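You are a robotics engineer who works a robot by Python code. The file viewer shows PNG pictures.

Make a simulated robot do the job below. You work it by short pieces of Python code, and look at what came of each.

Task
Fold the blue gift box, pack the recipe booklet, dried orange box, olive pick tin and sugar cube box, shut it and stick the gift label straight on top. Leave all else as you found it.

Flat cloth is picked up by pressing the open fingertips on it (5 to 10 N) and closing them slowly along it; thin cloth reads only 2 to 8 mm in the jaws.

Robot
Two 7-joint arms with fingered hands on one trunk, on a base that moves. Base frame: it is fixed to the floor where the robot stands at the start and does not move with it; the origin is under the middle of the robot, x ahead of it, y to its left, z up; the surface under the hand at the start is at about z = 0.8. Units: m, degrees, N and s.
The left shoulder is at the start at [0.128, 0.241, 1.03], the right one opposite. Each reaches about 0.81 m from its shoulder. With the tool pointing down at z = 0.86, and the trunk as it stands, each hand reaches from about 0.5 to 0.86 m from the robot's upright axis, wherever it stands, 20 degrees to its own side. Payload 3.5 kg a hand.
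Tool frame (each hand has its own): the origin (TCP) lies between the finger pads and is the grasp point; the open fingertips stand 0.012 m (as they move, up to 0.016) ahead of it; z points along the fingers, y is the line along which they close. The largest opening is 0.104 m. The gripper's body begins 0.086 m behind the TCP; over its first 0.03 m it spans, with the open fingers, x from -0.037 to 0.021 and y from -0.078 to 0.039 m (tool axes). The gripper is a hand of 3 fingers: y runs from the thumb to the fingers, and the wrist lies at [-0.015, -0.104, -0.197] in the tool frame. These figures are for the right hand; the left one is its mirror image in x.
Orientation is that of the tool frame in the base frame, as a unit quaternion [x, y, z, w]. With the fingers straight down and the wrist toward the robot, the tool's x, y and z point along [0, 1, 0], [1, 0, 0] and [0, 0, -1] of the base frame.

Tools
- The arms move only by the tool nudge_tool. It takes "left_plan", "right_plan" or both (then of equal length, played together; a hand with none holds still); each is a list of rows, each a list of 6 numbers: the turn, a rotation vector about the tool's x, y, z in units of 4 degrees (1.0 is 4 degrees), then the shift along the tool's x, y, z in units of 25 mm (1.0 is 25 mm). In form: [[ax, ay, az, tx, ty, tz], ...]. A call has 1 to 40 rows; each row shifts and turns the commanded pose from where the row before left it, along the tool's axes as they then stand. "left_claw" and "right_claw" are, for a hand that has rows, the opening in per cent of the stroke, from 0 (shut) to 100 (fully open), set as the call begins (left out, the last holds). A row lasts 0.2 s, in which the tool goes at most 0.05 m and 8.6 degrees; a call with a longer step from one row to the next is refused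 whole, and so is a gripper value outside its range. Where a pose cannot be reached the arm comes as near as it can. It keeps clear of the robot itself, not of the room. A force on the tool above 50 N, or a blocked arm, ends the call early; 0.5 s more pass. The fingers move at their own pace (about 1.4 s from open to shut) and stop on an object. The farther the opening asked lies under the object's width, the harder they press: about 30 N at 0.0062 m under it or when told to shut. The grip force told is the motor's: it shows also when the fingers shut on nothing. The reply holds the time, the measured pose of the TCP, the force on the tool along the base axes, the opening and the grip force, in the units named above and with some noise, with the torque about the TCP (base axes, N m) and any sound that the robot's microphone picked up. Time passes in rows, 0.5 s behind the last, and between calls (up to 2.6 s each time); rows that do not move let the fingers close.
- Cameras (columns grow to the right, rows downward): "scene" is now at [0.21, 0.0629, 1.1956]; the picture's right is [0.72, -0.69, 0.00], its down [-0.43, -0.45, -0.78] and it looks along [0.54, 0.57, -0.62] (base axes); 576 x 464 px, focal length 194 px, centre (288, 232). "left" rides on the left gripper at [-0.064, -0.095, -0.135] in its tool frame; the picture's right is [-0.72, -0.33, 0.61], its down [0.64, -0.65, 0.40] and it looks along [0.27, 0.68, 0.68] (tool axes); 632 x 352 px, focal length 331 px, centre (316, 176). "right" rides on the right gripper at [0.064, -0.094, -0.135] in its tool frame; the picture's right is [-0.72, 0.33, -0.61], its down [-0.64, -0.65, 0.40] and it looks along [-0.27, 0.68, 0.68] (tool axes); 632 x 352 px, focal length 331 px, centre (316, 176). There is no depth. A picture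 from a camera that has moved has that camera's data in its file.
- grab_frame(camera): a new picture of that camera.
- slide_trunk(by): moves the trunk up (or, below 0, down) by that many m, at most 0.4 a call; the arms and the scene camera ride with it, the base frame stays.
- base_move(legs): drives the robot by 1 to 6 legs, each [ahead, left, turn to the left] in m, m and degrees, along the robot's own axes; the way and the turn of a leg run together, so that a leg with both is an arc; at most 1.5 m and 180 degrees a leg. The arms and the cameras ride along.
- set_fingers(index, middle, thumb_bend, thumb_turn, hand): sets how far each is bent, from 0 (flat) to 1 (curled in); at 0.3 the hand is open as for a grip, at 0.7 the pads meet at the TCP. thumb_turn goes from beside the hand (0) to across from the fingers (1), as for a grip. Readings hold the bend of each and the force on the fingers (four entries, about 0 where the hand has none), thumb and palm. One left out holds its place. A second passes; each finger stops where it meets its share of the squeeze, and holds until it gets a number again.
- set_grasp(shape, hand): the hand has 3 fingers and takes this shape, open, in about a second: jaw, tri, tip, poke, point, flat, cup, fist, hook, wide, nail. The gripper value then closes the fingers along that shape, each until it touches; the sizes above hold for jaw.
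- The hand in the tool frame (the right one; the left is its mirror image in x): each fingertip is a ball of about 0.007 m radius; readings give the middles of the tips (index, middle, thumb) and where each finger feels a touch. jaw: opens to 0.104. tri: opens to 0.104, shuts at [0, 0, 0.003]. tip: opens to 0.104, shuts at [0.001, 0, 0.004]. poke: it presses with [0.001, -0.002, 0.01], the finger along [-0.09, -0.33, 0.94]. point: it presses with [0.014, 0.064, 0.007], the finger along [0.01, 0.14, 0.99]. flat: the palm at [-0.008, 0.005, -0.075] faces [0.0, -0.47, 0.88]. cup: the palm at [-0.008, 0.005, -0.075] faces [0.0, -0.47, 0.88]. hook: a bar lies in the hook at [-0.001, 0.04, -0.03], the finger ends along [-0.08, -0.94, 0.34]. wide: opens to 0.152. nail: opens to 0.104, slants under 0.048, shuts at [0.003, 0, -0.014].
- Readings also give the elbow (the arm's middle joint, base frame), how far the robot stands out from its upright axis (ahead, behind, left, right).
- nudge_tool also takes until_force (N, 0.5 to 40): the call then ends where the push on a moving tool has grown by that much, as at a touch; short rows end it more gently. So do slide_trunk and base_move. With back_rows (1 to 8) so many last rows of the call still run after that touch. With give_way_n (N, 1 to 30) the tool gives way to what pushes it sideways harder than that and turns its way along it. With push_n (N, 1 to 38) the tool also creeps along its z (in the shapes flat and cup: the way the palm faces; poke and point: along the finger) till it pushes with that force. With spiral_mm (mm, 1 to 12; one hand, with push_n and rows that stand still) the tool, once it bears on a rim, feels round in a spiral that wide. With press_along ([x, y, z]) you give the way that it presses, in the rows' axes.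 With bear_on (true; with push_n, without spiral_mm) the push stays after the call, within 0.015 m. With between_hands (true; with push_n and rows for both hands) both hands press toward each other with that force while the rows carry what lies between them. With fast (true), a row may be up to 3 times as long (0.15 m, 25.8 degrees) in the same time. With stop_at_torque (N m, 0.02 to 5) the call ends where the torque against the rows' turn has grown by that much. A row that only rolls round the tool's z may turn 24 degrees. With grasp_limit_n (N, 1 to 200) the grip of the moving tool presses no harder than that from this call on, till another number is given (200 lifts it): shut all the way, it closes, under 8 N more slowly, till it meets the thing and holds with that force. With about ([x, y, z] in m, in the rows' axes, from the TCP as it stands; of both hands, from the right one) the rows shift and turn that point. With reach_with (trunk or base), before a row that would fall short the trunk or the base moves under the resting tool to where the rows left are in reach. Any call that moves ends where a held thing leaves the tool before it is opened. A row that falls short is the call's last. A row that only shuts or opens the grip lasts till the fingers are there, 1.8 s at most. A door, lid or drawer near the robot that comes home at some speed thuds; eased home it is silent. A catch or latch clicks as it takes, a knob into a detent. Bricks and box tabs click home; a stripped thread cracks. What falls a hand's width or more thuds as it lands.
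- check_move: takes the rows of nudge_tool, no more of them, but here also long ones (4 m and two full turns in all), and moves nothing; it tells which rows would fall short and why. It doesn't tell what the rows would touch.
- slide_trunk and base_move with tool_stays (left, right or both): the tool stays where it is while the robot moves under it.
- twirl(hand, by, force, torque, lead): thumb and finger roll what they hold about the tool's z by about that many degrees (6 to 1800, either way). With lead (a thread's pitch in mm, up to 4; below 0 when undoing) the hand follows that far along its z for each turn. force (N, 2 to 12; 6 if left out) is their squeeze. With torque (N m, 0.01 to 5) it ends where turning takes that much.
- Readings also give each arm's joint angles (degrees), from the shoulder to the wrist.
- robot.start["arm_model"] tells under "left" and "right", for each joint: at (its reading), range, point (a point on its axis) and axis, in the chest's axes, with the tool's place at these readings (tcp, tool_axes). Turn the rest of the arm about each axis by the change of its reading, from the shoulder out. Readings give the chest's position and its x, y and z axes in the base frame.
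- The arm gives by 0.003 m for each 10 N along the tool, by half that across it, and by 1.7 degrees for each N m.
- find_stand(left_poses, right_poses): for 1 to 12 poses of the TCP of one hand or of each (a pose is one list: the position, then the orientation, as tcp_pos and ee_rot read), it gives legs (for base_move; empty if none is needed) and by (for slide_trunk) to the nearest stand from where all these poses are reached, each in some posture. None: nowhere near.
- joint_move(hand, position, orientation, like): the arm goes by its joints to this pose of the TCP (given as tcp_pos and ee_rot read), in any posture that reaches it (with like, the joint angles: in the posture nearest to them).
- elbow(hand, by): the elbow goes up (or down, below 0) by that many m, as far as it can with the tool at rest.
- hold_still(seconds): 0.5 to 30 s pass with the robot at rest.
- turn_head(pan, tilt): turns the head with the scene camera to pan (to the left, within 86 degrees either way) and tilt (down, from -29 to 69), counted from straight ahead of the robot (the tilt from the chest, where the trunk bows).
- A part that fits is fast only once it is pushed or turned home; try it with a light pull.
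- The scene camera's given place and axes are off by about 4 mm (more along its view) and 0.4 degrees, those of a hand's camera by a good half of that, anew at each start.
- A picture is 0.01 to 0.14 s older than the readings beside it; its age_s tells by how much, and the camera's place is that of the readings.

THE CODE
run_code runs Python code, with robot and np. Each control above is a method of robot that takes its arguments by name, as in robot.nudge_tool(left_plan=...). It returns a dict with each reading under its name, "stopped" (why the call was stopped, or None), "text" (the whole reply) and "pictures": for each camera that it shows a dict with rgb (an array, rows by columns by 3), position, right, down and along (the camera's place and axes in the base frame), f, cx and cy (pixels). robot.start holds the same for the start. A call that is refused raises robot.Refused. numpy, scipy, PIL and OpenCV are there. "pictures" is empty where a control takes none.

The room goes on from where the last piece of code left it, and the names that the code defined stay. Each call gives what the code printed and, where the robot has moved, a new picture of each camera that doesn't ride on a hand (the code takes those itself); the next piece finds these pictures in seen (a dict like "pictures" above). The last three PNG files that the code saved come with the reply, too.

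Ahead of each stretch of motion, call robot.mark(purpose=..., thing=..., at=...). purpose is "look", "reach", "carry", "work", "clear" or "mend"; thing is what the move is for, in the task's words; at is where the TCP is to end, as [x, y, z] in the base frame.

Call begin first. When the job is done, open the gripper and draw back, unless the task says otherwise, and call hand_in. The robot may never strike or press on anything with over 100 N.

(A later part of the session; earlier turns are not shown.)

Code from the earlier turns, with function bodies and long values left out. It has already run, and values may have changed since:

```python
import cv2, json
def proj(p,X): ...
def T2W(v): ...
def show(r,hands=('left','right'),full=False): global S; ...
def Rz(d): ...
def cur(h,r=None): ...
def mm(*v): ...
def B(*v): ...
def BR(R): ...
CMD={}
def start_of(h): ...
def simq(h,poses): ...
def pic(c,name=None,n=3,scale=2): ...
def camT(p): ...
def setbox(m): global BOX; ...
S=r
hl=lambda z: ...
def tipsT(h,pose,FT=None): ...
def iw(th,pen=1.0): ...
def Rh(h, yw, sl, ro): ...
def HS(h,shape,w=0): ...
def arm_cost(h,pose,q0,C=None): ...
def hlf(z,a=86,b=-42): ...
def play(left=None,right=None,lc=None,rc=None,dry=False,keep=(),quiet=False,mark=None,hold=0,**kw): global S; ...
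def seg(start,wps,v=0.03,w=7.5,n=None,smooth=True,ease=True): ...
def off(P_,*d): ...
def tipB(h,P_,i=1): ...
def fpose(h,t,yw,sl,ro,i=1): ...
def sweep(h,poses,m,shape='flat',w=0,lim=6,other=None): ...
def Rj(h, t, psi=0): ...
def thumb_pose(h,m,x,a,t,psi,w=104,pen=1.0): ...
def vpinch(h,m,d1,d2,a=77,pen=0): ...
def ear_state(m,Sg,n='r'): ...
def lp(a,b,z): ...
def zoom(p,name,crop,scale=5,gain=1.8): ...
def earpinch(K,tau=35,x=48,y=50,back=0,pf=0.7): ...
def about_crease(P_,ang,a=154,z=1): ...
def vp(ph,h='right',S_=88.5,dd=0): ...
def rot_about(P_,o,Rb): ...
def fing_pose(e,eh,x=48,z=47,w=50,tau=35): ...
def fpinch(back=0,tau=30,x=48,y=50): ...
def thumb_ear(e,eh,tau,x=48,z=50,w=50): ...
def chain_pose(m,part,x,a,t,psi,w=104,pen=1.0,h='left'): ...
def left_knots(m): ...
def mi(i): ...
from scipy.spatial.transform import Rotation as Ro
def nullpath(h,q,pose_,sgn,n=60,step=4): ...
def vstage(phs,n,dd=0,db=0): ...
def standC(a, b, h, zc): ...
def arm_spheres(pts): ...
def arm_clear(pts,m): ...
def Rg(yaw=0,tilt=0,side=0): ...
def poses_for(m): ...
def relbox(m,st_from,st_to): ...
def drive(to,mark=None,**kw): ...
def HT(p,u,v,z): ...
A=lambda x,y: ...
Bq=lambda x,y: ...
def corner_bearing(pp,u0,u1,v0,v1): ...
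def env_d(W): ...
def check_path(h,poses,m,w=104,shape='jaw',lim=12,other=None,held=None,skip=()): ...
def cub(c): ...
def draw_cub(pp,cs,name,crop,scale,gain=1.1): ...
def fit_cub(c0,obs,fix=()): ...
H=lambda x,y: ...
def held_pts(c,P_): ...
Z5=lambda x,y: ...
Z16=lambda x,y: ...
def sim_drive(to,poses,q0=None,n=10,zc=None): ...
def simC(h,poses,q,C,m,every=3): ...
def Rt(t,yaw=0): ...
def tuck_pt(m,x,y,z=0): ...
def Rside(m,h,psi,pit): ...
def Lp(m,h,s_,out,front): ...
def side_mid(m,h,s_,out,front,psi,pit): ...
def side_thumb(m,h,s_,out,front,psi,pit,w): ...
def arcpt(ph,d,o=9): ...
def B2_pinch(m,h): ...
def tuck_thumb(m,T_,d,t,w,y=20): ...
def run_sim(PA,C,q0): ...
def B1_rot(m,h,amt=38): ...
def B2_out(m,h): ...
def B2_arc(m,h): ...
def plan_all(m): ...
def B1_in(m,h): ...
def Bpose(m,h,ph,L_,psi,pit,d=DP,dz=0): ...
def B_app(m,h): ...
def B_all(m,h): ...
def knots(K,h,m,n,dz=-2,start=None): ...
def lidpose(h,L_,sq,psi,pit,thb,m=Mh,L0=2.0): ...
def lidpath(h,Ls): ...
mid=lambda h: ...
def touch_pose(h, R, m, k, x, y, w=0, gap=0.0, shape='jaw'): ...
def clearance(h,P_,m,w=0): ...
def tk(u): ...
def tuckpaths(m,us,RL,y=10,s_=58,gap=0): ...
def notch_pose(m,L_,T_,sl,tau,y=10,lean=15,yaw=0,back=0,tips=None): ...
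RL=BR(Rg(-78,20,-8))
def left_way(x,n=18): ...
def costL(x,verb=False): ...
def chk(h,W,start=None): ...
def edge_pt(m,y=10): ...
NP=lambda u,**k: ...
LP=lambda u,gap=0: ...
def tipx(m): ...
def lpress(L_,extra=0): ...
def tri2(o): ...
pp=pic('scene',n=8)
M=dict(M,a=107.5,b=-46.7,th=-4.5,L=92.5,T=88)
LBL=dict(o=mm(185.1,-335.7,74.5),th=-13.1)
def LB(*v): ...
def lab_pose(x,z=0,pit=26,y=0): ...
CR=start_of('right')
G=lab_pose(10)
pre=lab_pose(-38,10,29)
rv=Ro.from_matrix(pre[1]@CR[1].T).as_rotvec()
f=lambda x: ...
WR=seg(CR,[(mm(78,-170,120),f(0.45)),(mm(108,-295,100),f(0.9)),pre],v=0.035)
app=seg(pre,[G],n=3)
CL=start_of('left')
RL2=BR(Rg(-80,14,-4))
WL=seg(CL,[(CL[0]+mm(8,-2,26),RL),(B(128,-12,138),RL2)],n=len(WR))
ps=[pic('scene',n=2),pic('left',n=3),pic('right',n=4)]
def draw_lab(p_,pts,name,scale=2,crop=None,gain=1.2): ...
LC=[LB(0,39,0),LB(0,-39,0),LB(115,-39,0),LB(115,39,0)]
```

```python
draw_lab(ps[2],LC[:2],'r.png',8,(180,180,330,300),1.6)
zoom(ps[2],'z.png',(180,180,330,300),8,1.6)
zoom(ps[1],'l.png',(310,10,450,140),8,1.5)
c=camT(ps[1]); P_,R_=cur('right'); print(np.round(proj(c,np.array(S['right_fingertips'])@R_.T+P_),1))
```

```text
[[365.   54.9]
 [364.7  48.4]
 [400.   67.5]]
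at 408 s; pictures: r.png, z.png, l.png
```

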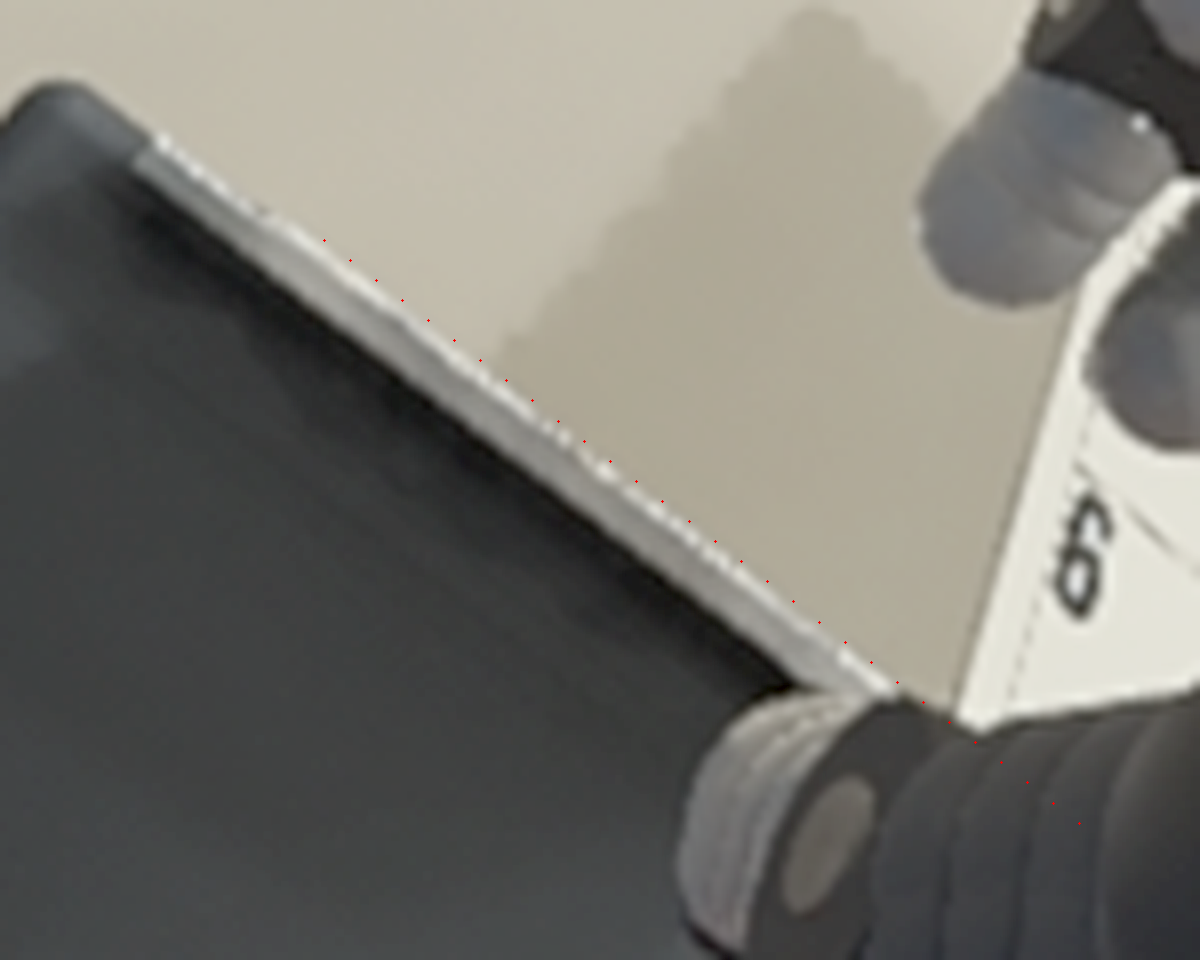

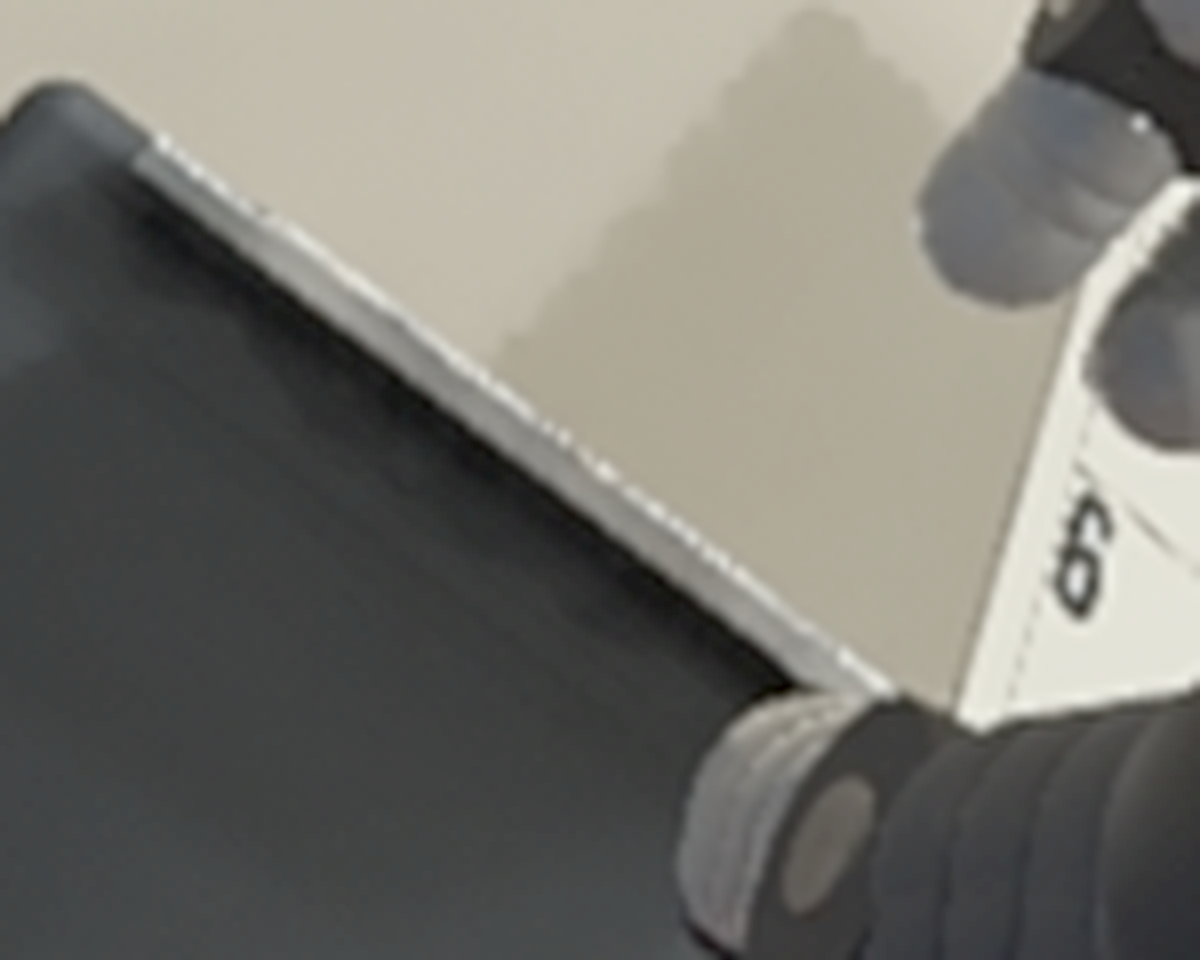

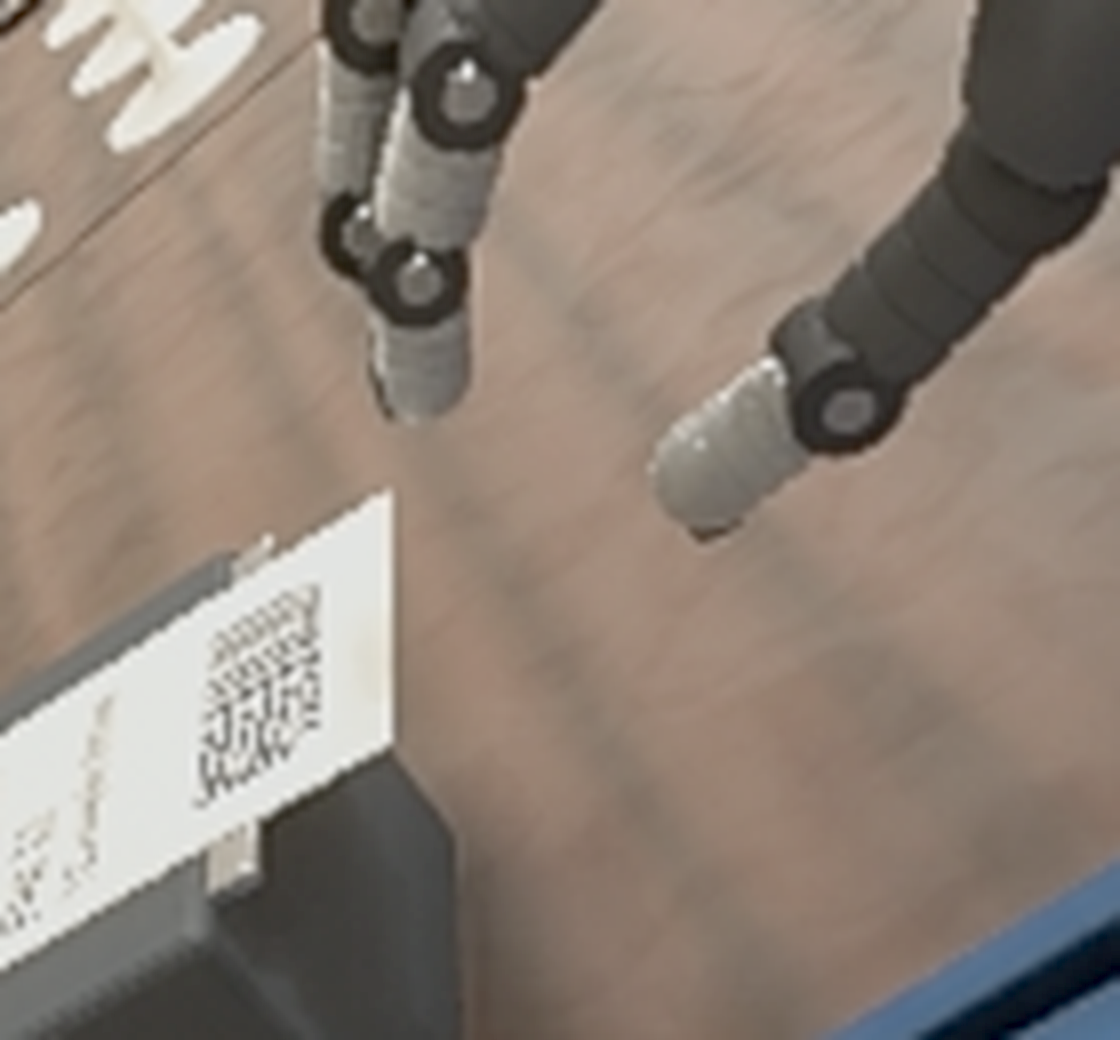

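```python
LBL['o']=mm(185.6,-335.8,75.4)
G=lab_pose(12)
WR=seg(start_of('right'),[lab_pose(-12,1,27),G],n=5)
r=play(left=[start_of('left')]*5,right=WR,lc=45,rc=20,keep=('left','right'),mark=('reach','gift label','right'))
print(S['left_fingertips'],S['right_fingertips'])
pl=pic('left',n=2); zoom(pl,'l.png',(270,30,410,160),8,1.5)
pr=pic('right',n=2); zoom(pr,'r.png',(150,130,400,330),5,1.6)
```

```text
t 411.4 stopped: None
left T [234.2 -68.8 136.6] y [ 0.1  -0.96  0.24] z [-0.05 -0.25 -0.97] F [ 0.3  0.8 -1. ] w 0.0164 gf 0.1 ff [0.1, 0.1, 0.0, 0.0, 0.0, 0.1]
   q [66.4, 25.6, -35.0, 60.8, -89.8, 81.2, 122.6] elbowT [-13. 174. 247.] tipsT [[229.0, -67.0, 139.6], [245.1, -66.0, 142.5], [236.5, -75.3, 145.3]]
right T [ 194.5 -339.3   78.5] y [ 0.43 -0.09  0.9 ] z [ 0.87 -0.21 -0.44] F [-0.5  0.2  0.4] w 0.0209 gf 0.1 ff [0.0, 0.0, 0.0, 0.0, 0.1, 0.0]
   q [49.5, 26.7, -84.4, 89.9, -60.5, -76.0, 109.2] elbowT [-179. -515.  165.] tipsT [[206.7, -336.3, 91.9], [202.6, -351.3, 92.9], [189.4, -337.7, 61.0]]
   * left joints allow a turn about the tool's z of [30.0, -60.0]
   * right joints allow a turn about the tool's z of [130.0, -130.0]
[[-0.0052, -0.0015, -0.0031], [0.0107, -0.0001, -0.0069], [0.0012, 0.0087, -0.0069]] [[0.0056, 0.017, 0.0041], [-0.01, 0.0175, 0.0033], [0.0005, -0.018, 0.0029]]
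at 413 s; pictures: scene, l.png, r.png
```

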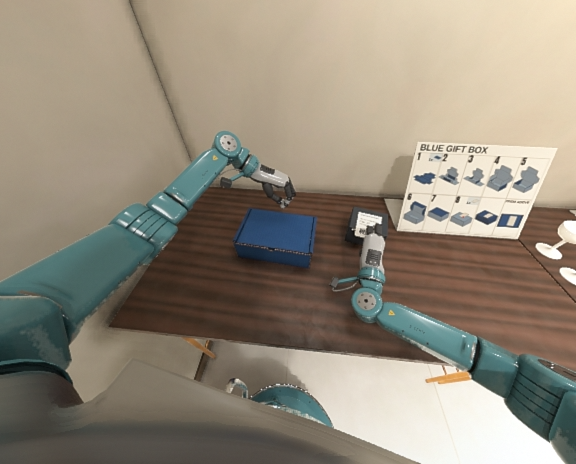

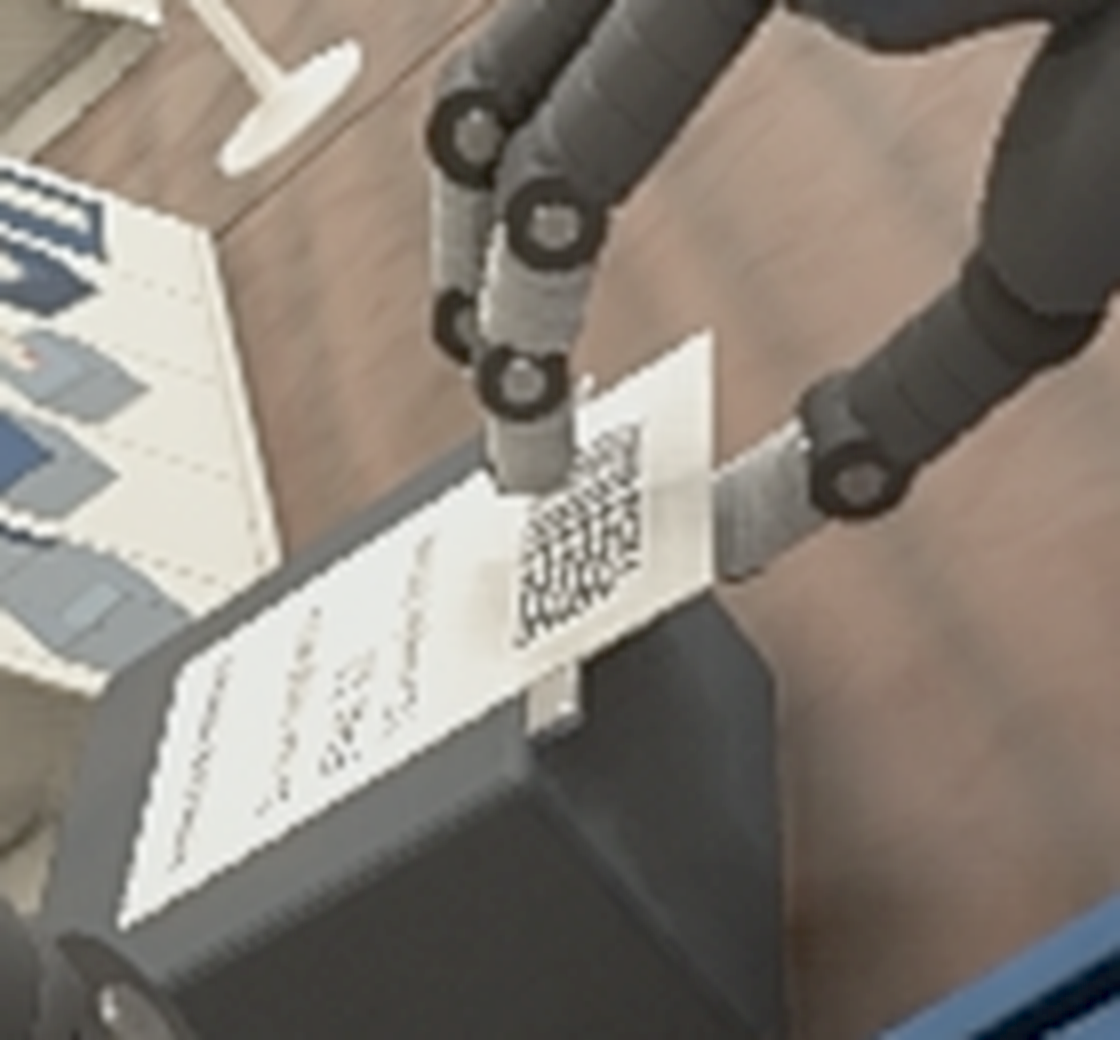

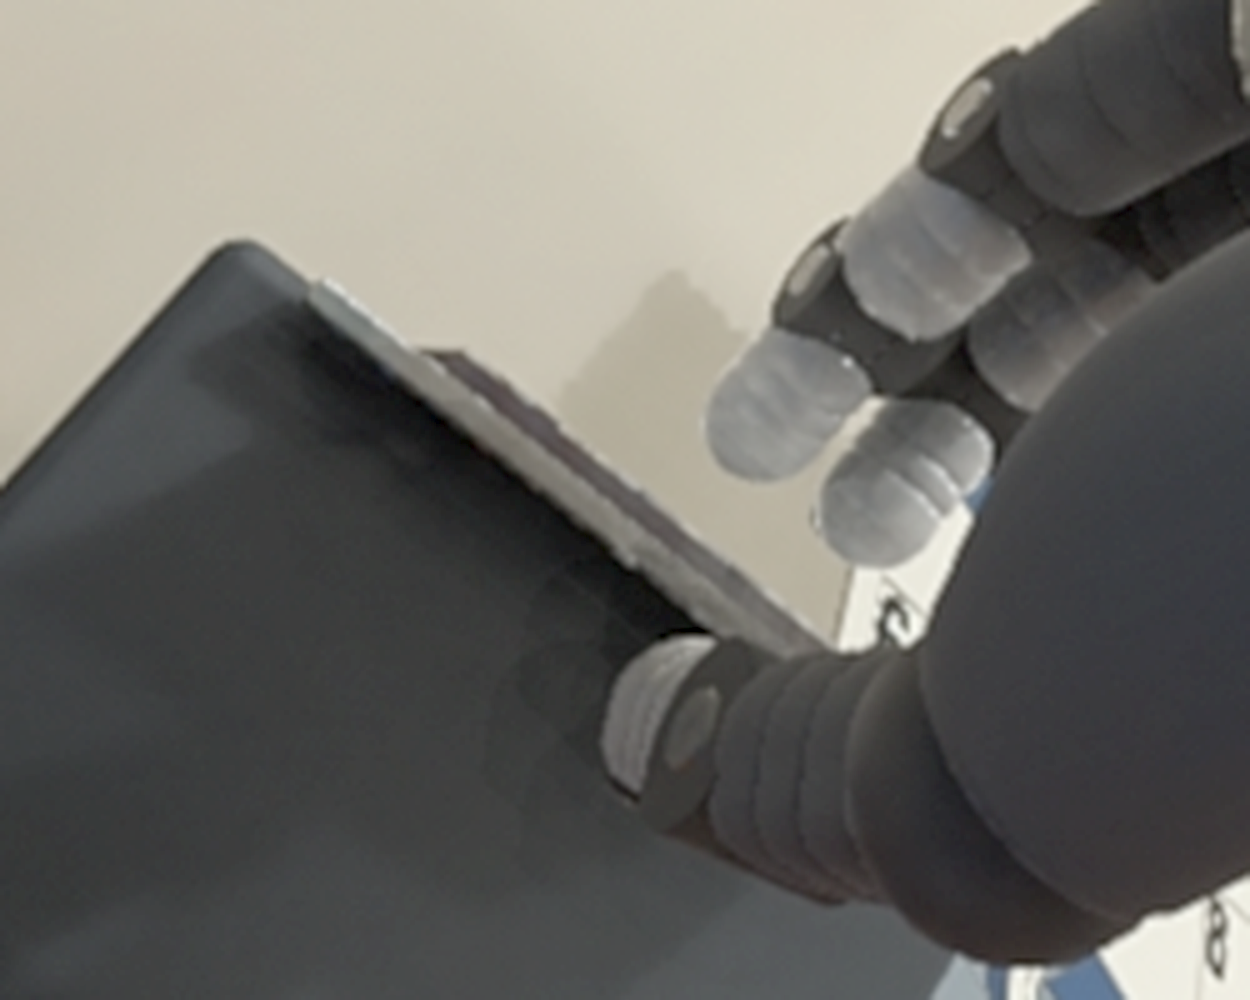

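```python
r=play(right=[CMD['right']],rc=0,hold=2,grasp_limit_n=7,keep=('right',),mark=('reach','gift label','right'))
print(S['right_fingertips'],S['right_torque'])
pl=pic('left',n=2); zoom(pl,'l.png',(270,30,410,160),8,1.5)
pr=pic('right',n=2); zoom(pr,'r.png',(150,130,400,330),5,1.6)
```

```text
t 417.1 stopped: None
right T [ 194.5 -339.4   79. ] y [ 0.43 -0.09  0.9 ] z [ 0.87 -0.21 -0.44] F [ 0.3 -0.5  1.9] w 0.0009 gf 7.1 ff [3.5, 2.5, 0.0, 0.1, 4.0, 0.1]
   q [49.5, 26.7, -84.4, 90.0, -60.6, -76.0, 109.2] elbowT [-179. -515.  165.] tipsT [[200.5, -334.7, 83.3], [198.8, -351.6, 82.7], [192.5, -338.8, 71.6]]
   * left_mean force [-0.13, 0.06, -0.07]
   * right_mean force [0.09, -0.31, 0.6]
   * right_touch [[0.0053, 0.0008, 0.0047], [-0.0112, 0.0007, 0.0062], [0.0006, -0.0029, -0.002]]
   * right joints allow a turn about the tool's z of [130.0, -130.0]
[[0.0059, 0.006, 0.0024], [-0.011, 0.0063, 0.0047], [0.0001, -0.0076, 0.0014]] [-0.02, -0.01, 0.02]
at 419 s; pictures: scene, l.png, r.png
```

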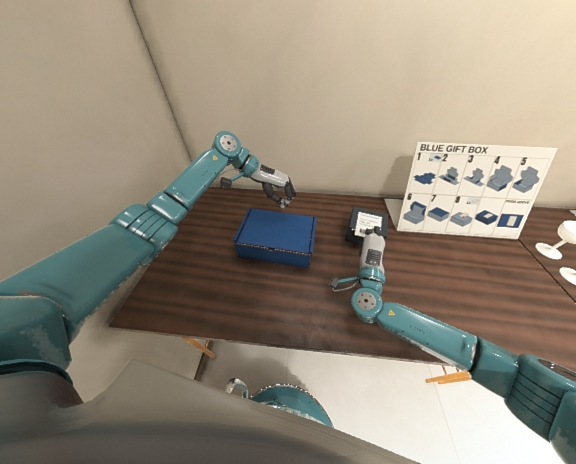

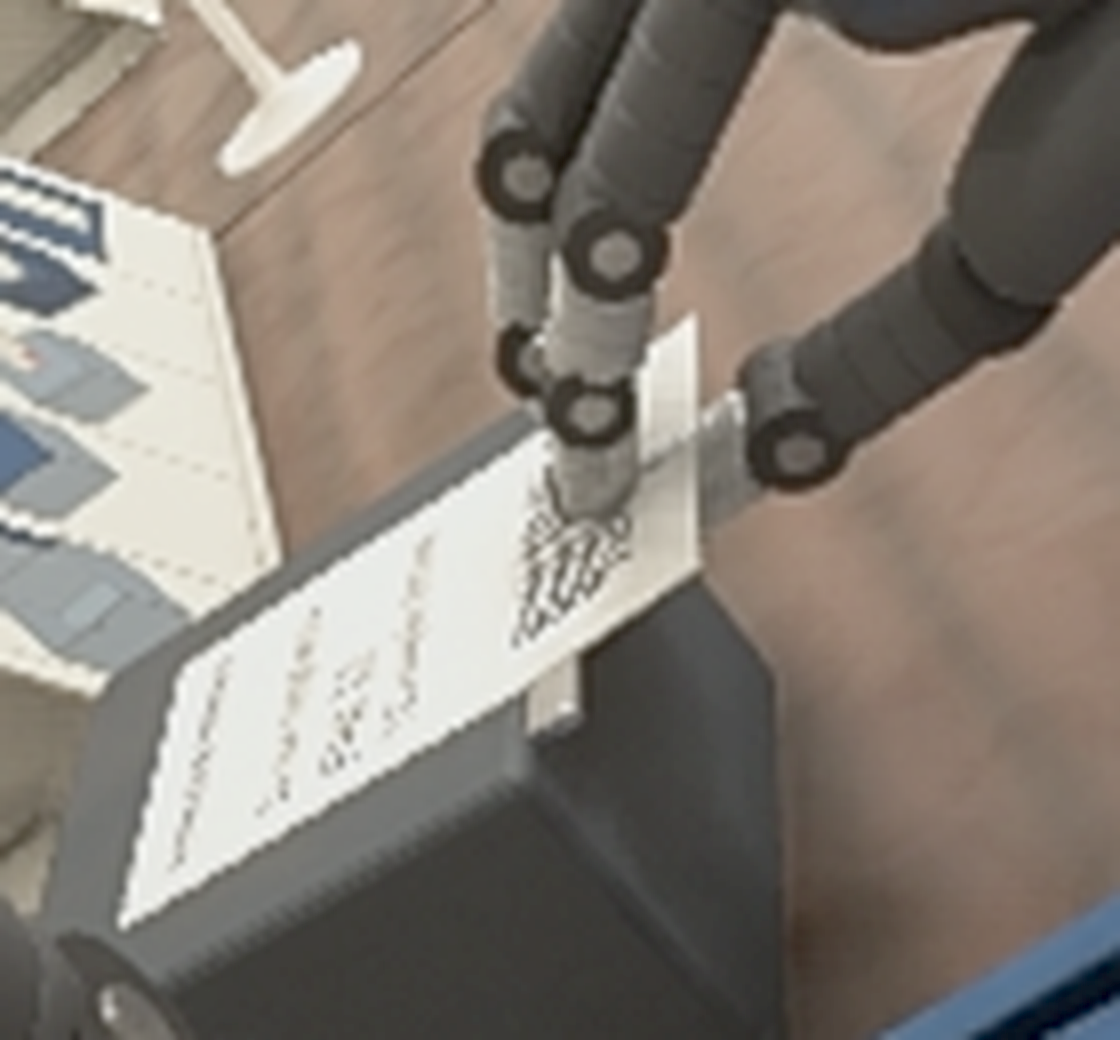

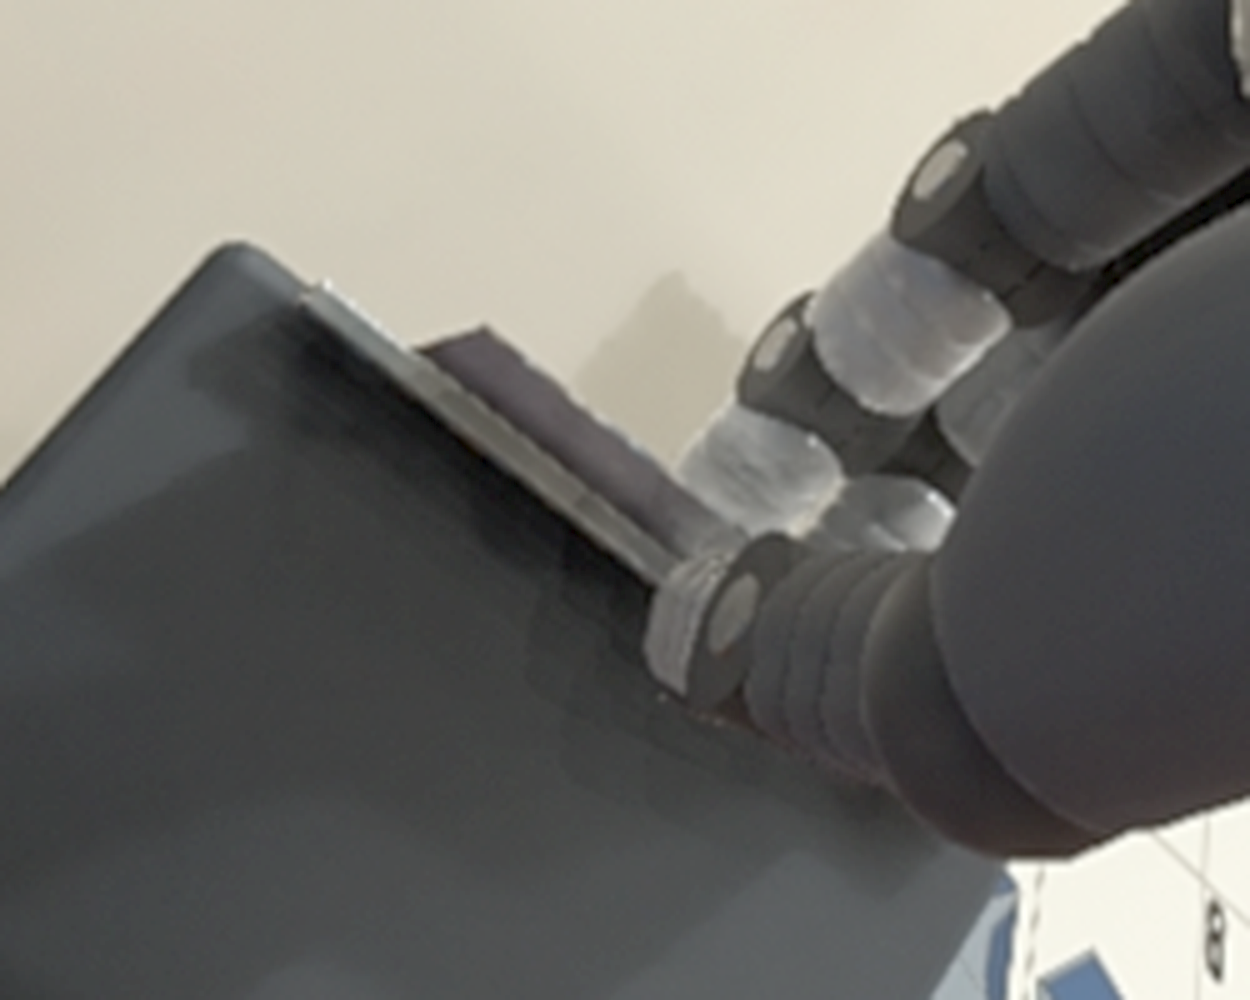

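```python
robot.mark(purpose='mend',thing='left hand: fingertips hooked into each other',at=[float(x) for x in T2W(cur('left')[0])])
r=robot.set_fingers(index=0.45,middle=0.45,thumb_bend=0.92,hand='left'); show(r)
print(S['left_bend'],S['left_fingertips'],S['right_fingertips'])
pl=pic('left',n=1); zoom(pl,'l.png',(0,0,632,352),2,1.3)
```

```text
t 420.0 stopped: None
left T [234.2 -68.8 136.6] y [ 0.1  -0.96  0.24] z [-0.05 -0.25 -0.97] F [ 0.1 -0.6 -0.7] w 0.0001 gf 0.0 ff [0.0, 0.0, 0.1, 0.1, 0.1, 0.0]
   q [66.4, 25.6, -35.0, 60.8, -89.8, 81.2, 122.6] elbowT [-13. 174. 247.] tipsT [[229.0, -71.4, 141.0], [245.8, -70.8, 143.0], [236.8, -81.6, 148.5]]
right T [ 194.5 -339.4   78.8] y [ 0.43 -0.09  0.9 ] z [ 0.87 -0.21 -0.44] F [ 0.6 -0.9  1.4] w 0.001 gf 6.9 ff [3.5, 2.6, 0.0, 0.0, 4.0, 0.1]
   q [49.5, 26.7, -84.4, 89.9, -60.6, -76.0, 109.2] elbowT [-179. -515.  165.] tipsT [[200.5, -334.7, 83.1], [198.8, -351.6, 82.5], [192.5, -338.8, 71.4]]
   * left_mean force [0.02, 0.01, -0.02]
   * right_mean force [0.43, -0.8, 1.49]
   * right_touch [[0.0057, 0.0008, 0.0053], [-0.0119, 0.0011, 0.0063], [0.0004, -0.0025, -0.0022]]
[0.74, 0.74, 0.83, 1.0] [[-0.0057, 0.0031, -0.0033], [0.0109, 0.0047, -0.0062], [0.0007, 0.0156, -0.0084]] [[0.0059, 0.006, 0.0024], [-0.011, 0.0063, 0.0047], [0.0001, -0.0076, 0.0014]]
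at 420 s; pictures: scene, l.png
```

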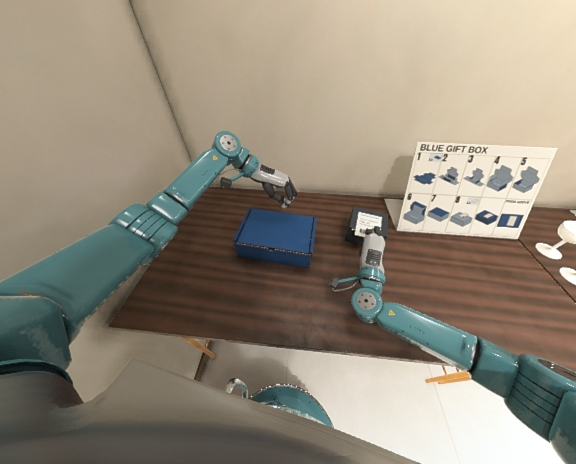

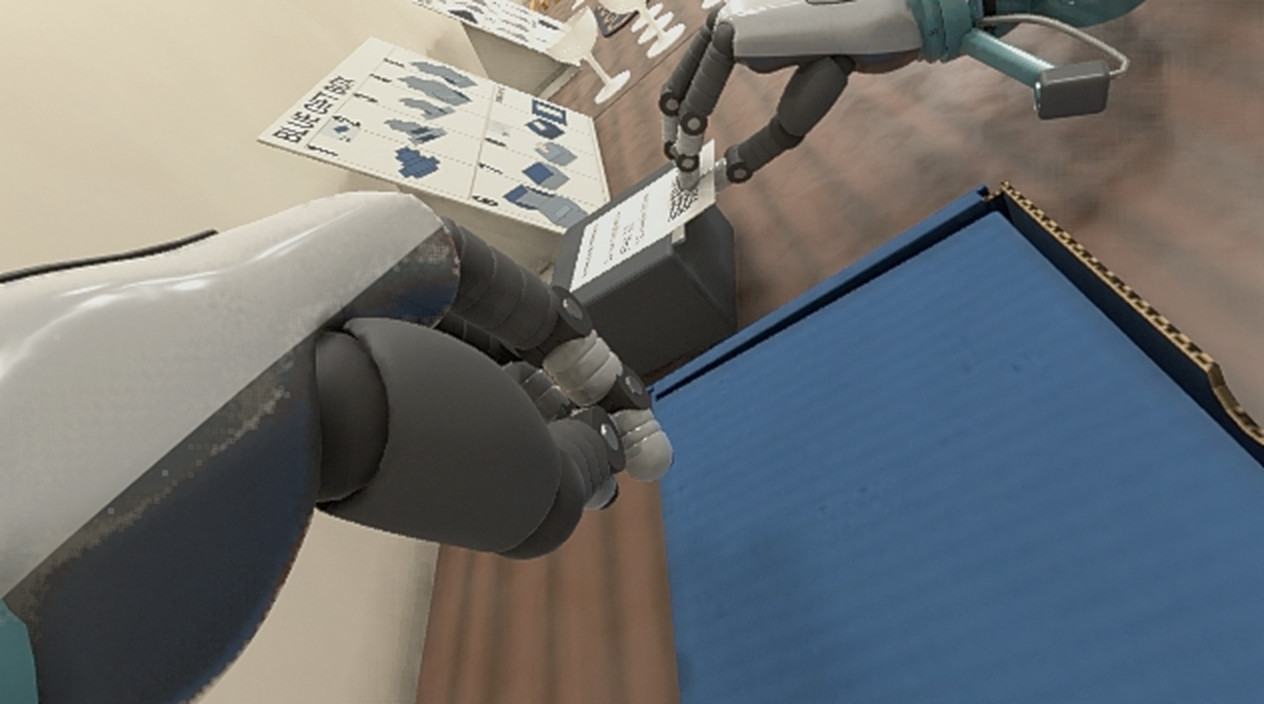

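```python
r=robot.set_fingers(thumb_bend=1.0,hand='left'); show(r,('left',))
print(S['left_bend'],S['left_fingertips'],S['right_fingertips'])
pl=pic('left',n=1); zoom(pl,'l.png',(0,0,632,352),2,1.3)
```

```text
t 421.3 stopped: None
left T [234.1 -68.7 136.6] y [ 0.1  -0.96  0.24] z [-0.05 -0.25 -0.97] F [-0.4  0.5  0.3] w 0.019 gf 0.0 ff [0.0, 0.0, 0.1, 0.1, 0.1, 0.1]
   q [66.4, 25.6, -35.0, 60.8, -89.8, 81.2, 122.6] elbowT [-13. 174. 247.] tipsT [[232.3, -109.8, 143.5], [248.8, -107.2, 142.2], [226.4, -94.4, 172.8]]
   * left_mean force [-0.11, -0.08, -0.13]
   * right_mean force [0.49, -0.65, 1.74]
   * right_touch [[0.0054, 0.0011, 0.0053], [-0.0109, 0.0012, 0.0064], [0.0, -0.0022, -0.0019]]
[0.44, 0.45, 1.0, 0.68] [[-0.0057, 0.0411, 0.0037], [0.011, 0.0399, 0.0035], [-0.0124, 0.0328, -0.0282]] [[0.005, 0.0065, 0.0038], [-0.011, 0.0063, 0.0047], [-0.0007, -0.0065, 0.0024]]
at 421 s; pictures: scene, l.png
```

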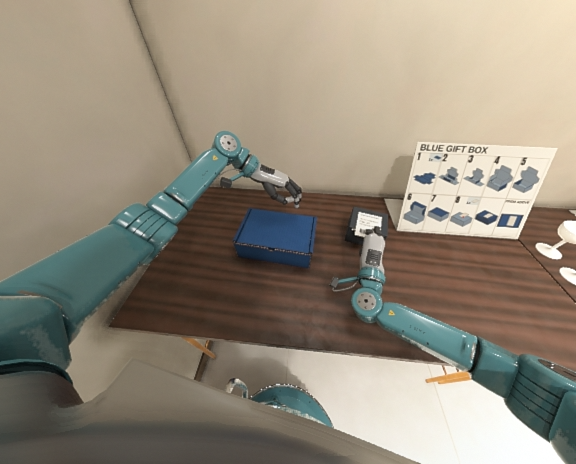

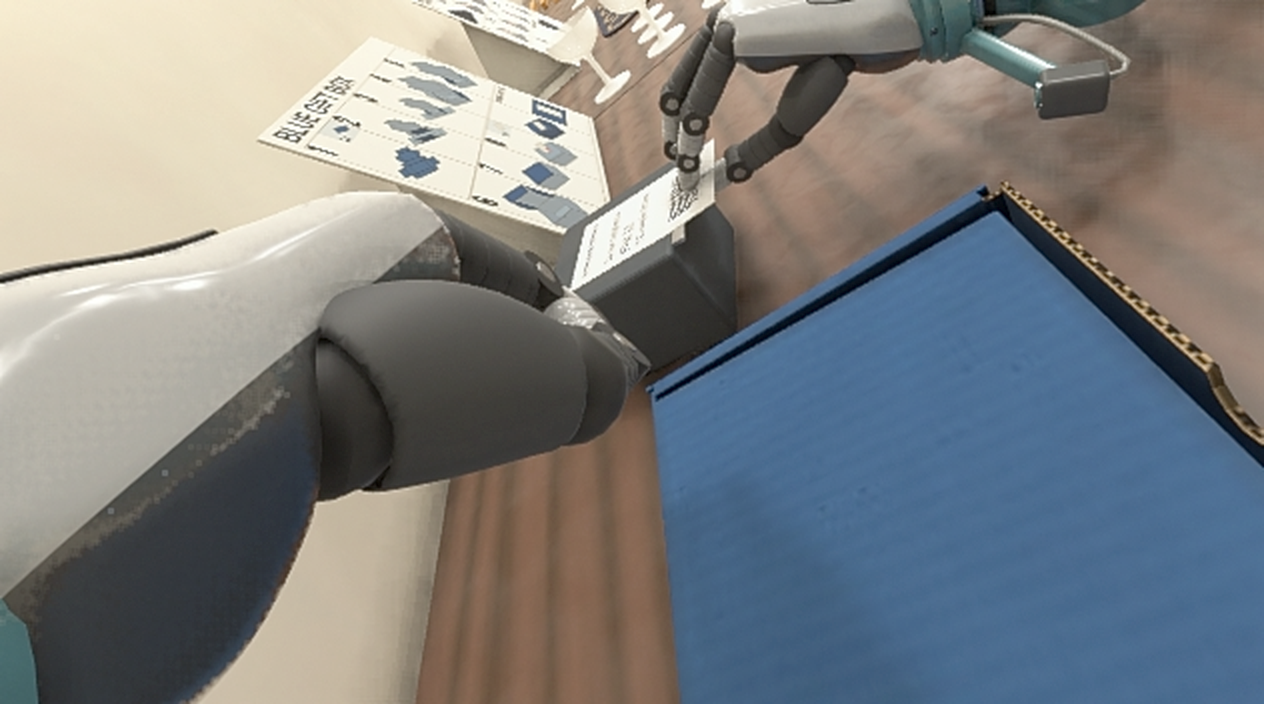

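```python
G=CMD.get('right',start_of('right'))
def peel(z,k=0.15): return G[0]+Rz(LBL['th'])@mm(k*z,0,z),G[1]
WR=[peel(z) for z in (1.5,4,7,11,15,19,24)]
r=play(left=[start_of('left')]*len(WR),right=WR,lc=64,grasp_limit_n=11,until_force=7,keep=('left','right'),mark=('work','gift label: peel it off the dispenser','right'))
print(S['left_fingertips'],S['right_fingertips'])
pl=pic('left',n=2); zoom(pl,'l.png',(260,20,410,160),8,1.5)
pr=pic('right',n=2); zoom(pr,'r.png',(100,130,400,352),4,1.6)
```

```text
t 423.7 stopped: None
left T [234.2 -68.8 136.6] y [ 0.1  -0.96  0.24] z [-0.05 -0.25 -0.97] F [-0.9 -0.3  1.3] w 0.0689 gf 0.0 ff [0.1, 0.0, 0.1, 0.1, 0.0, 0.0]
   q [66.4, 25.6, -35.0, 60.8, -89.8, 81.2, 122.6] elbowT [-13. 174. 247.] tipsT [[231.7, -109.2, 143.1], [248.9, -107.2, 142.2], [229.6, -29.3, 123.1]]
right T [ 197.7 -339.6  102.6] y [ 0.43 -0.09  0.9 ] z [ 0.87 -0.21 -0.44] F [-0.8 -0.  -0.5] w 0.0002 gf 11.4 ff [5.4, 3.6, 0.0, 0.0, 8.9, 0.1]
   q [50.7, 27.9, -82.6, 93.9, -58.3, -75.5, 105.4] elbowT [-177. -523.  172.] tipsT [[205.3, -334.9, 105.5], [200.6, -351.8, 104.6], [196.5, -339.5, 96.6]]
   * right_touch [[0.0058, 0.0003, 0.0029], [-0.0111, -0.0011, 0.0031], [-0.0005, -0.0014, 0.0019]]
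   * left joints allow a turn about the tool's z of [30.0, -60.0]
   * right joints allow a turn about the tool's z of [140.0, -130.0]
[[-0.0063, 0.0403, 0.004], [0.011, 0.0399, 0.0035], [-0.0002, -0.0418, 0.0034]] [[0.0063, 0.0054, 0.0044], [-0.0113, 0.0042, 0.0042], [-0.0002, -0.0059, 0.0016]]
at 424 s; pictures: scene, l.png, r.png
```

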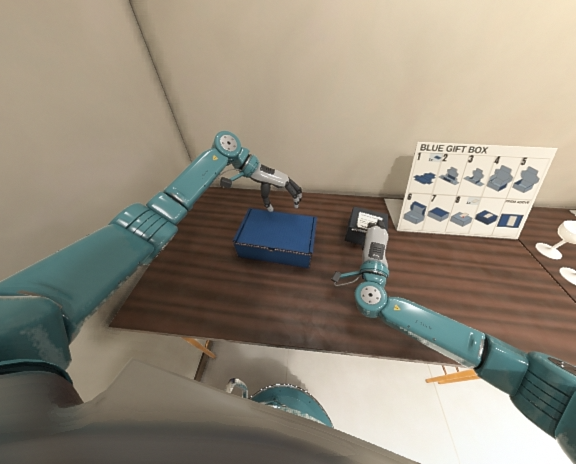

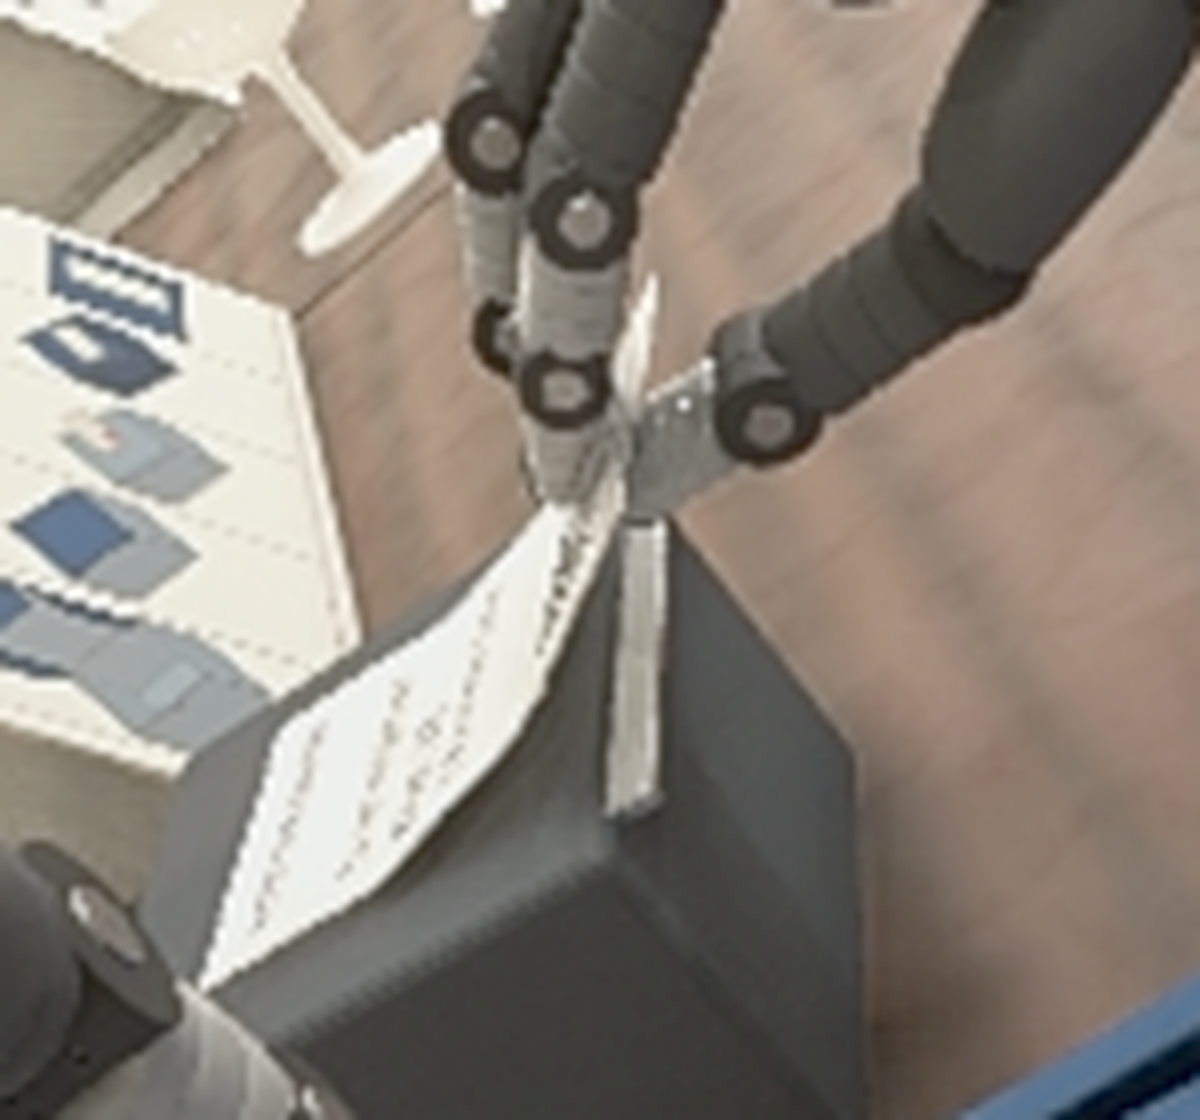

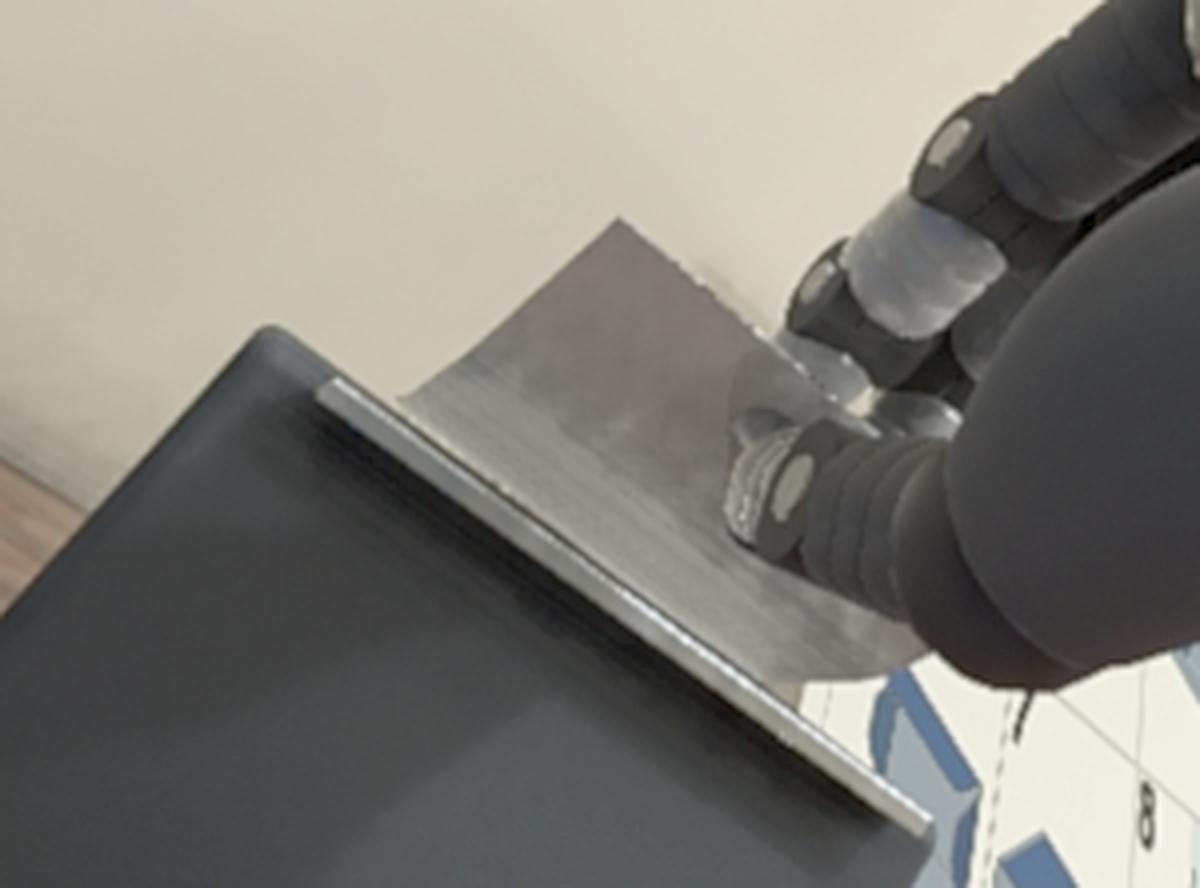

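```python
WR=[(G[0]+Rz(LBL['th'])@mm(x_,0,z),G[1]) for x_,z in ((4.8,29),(6,35),(7.5,42),(9,49),(10.5,57),(11.5,65),(12,73),(11,81),(9,87))]
r=play(right=WR,until_force=7,keep=('right',),mark=('work','gift label: peel it off the dispenser','right'))
print(S['right_fingertips'])
ps=[pic('scene',n=2),pic('left',n=3),pic('right',n=3)]
zoom(ps[1],'l.png',(240,0,410,160),7,1.5)
zoom(ps[2],'r.png',(0,0,632,352),2,1.6)
zoom(ps[0],'s.png',(330,170,420,270),10,1.3)
```

```text
t 426.7 stopped: None
right T [ 203.4 -340.4  164.9] y [ 0.43 -0.1   0.9 ] z [ 0.87 -0.21 -0.44] F [-0.2  1.   0.1] w 0.0002 gf 10.9 ff [5.5, 3.7, 0.0, 0.1, 9.3, 0.0]
   q [55.1, 30.5, -79.2, 103.4, -51.0, -75.9, 96.2] elbowT [-166. -538.  194.] tipsT [[211.0, -335.8, 167.8], [206.2, -352.7, 166.9], [202.2, -340.4, 158.9]]
   * right_touch [[0.0057, 0.0017, 0.0036], [-0.0108, -0.0007, 0.003], [-0.0012, 0.0004, 0.0032]]
   * right joints allow a turn about the tool's z of [150.0, -130.0]
[[0.0063, 0.0054, 0.0044], [-0.0113, 0.0042, 0.0042], [-0.0002, -0.0059, 0.0016]]
at 427 s; pictures: scene, l.png, r.png, s.png
```

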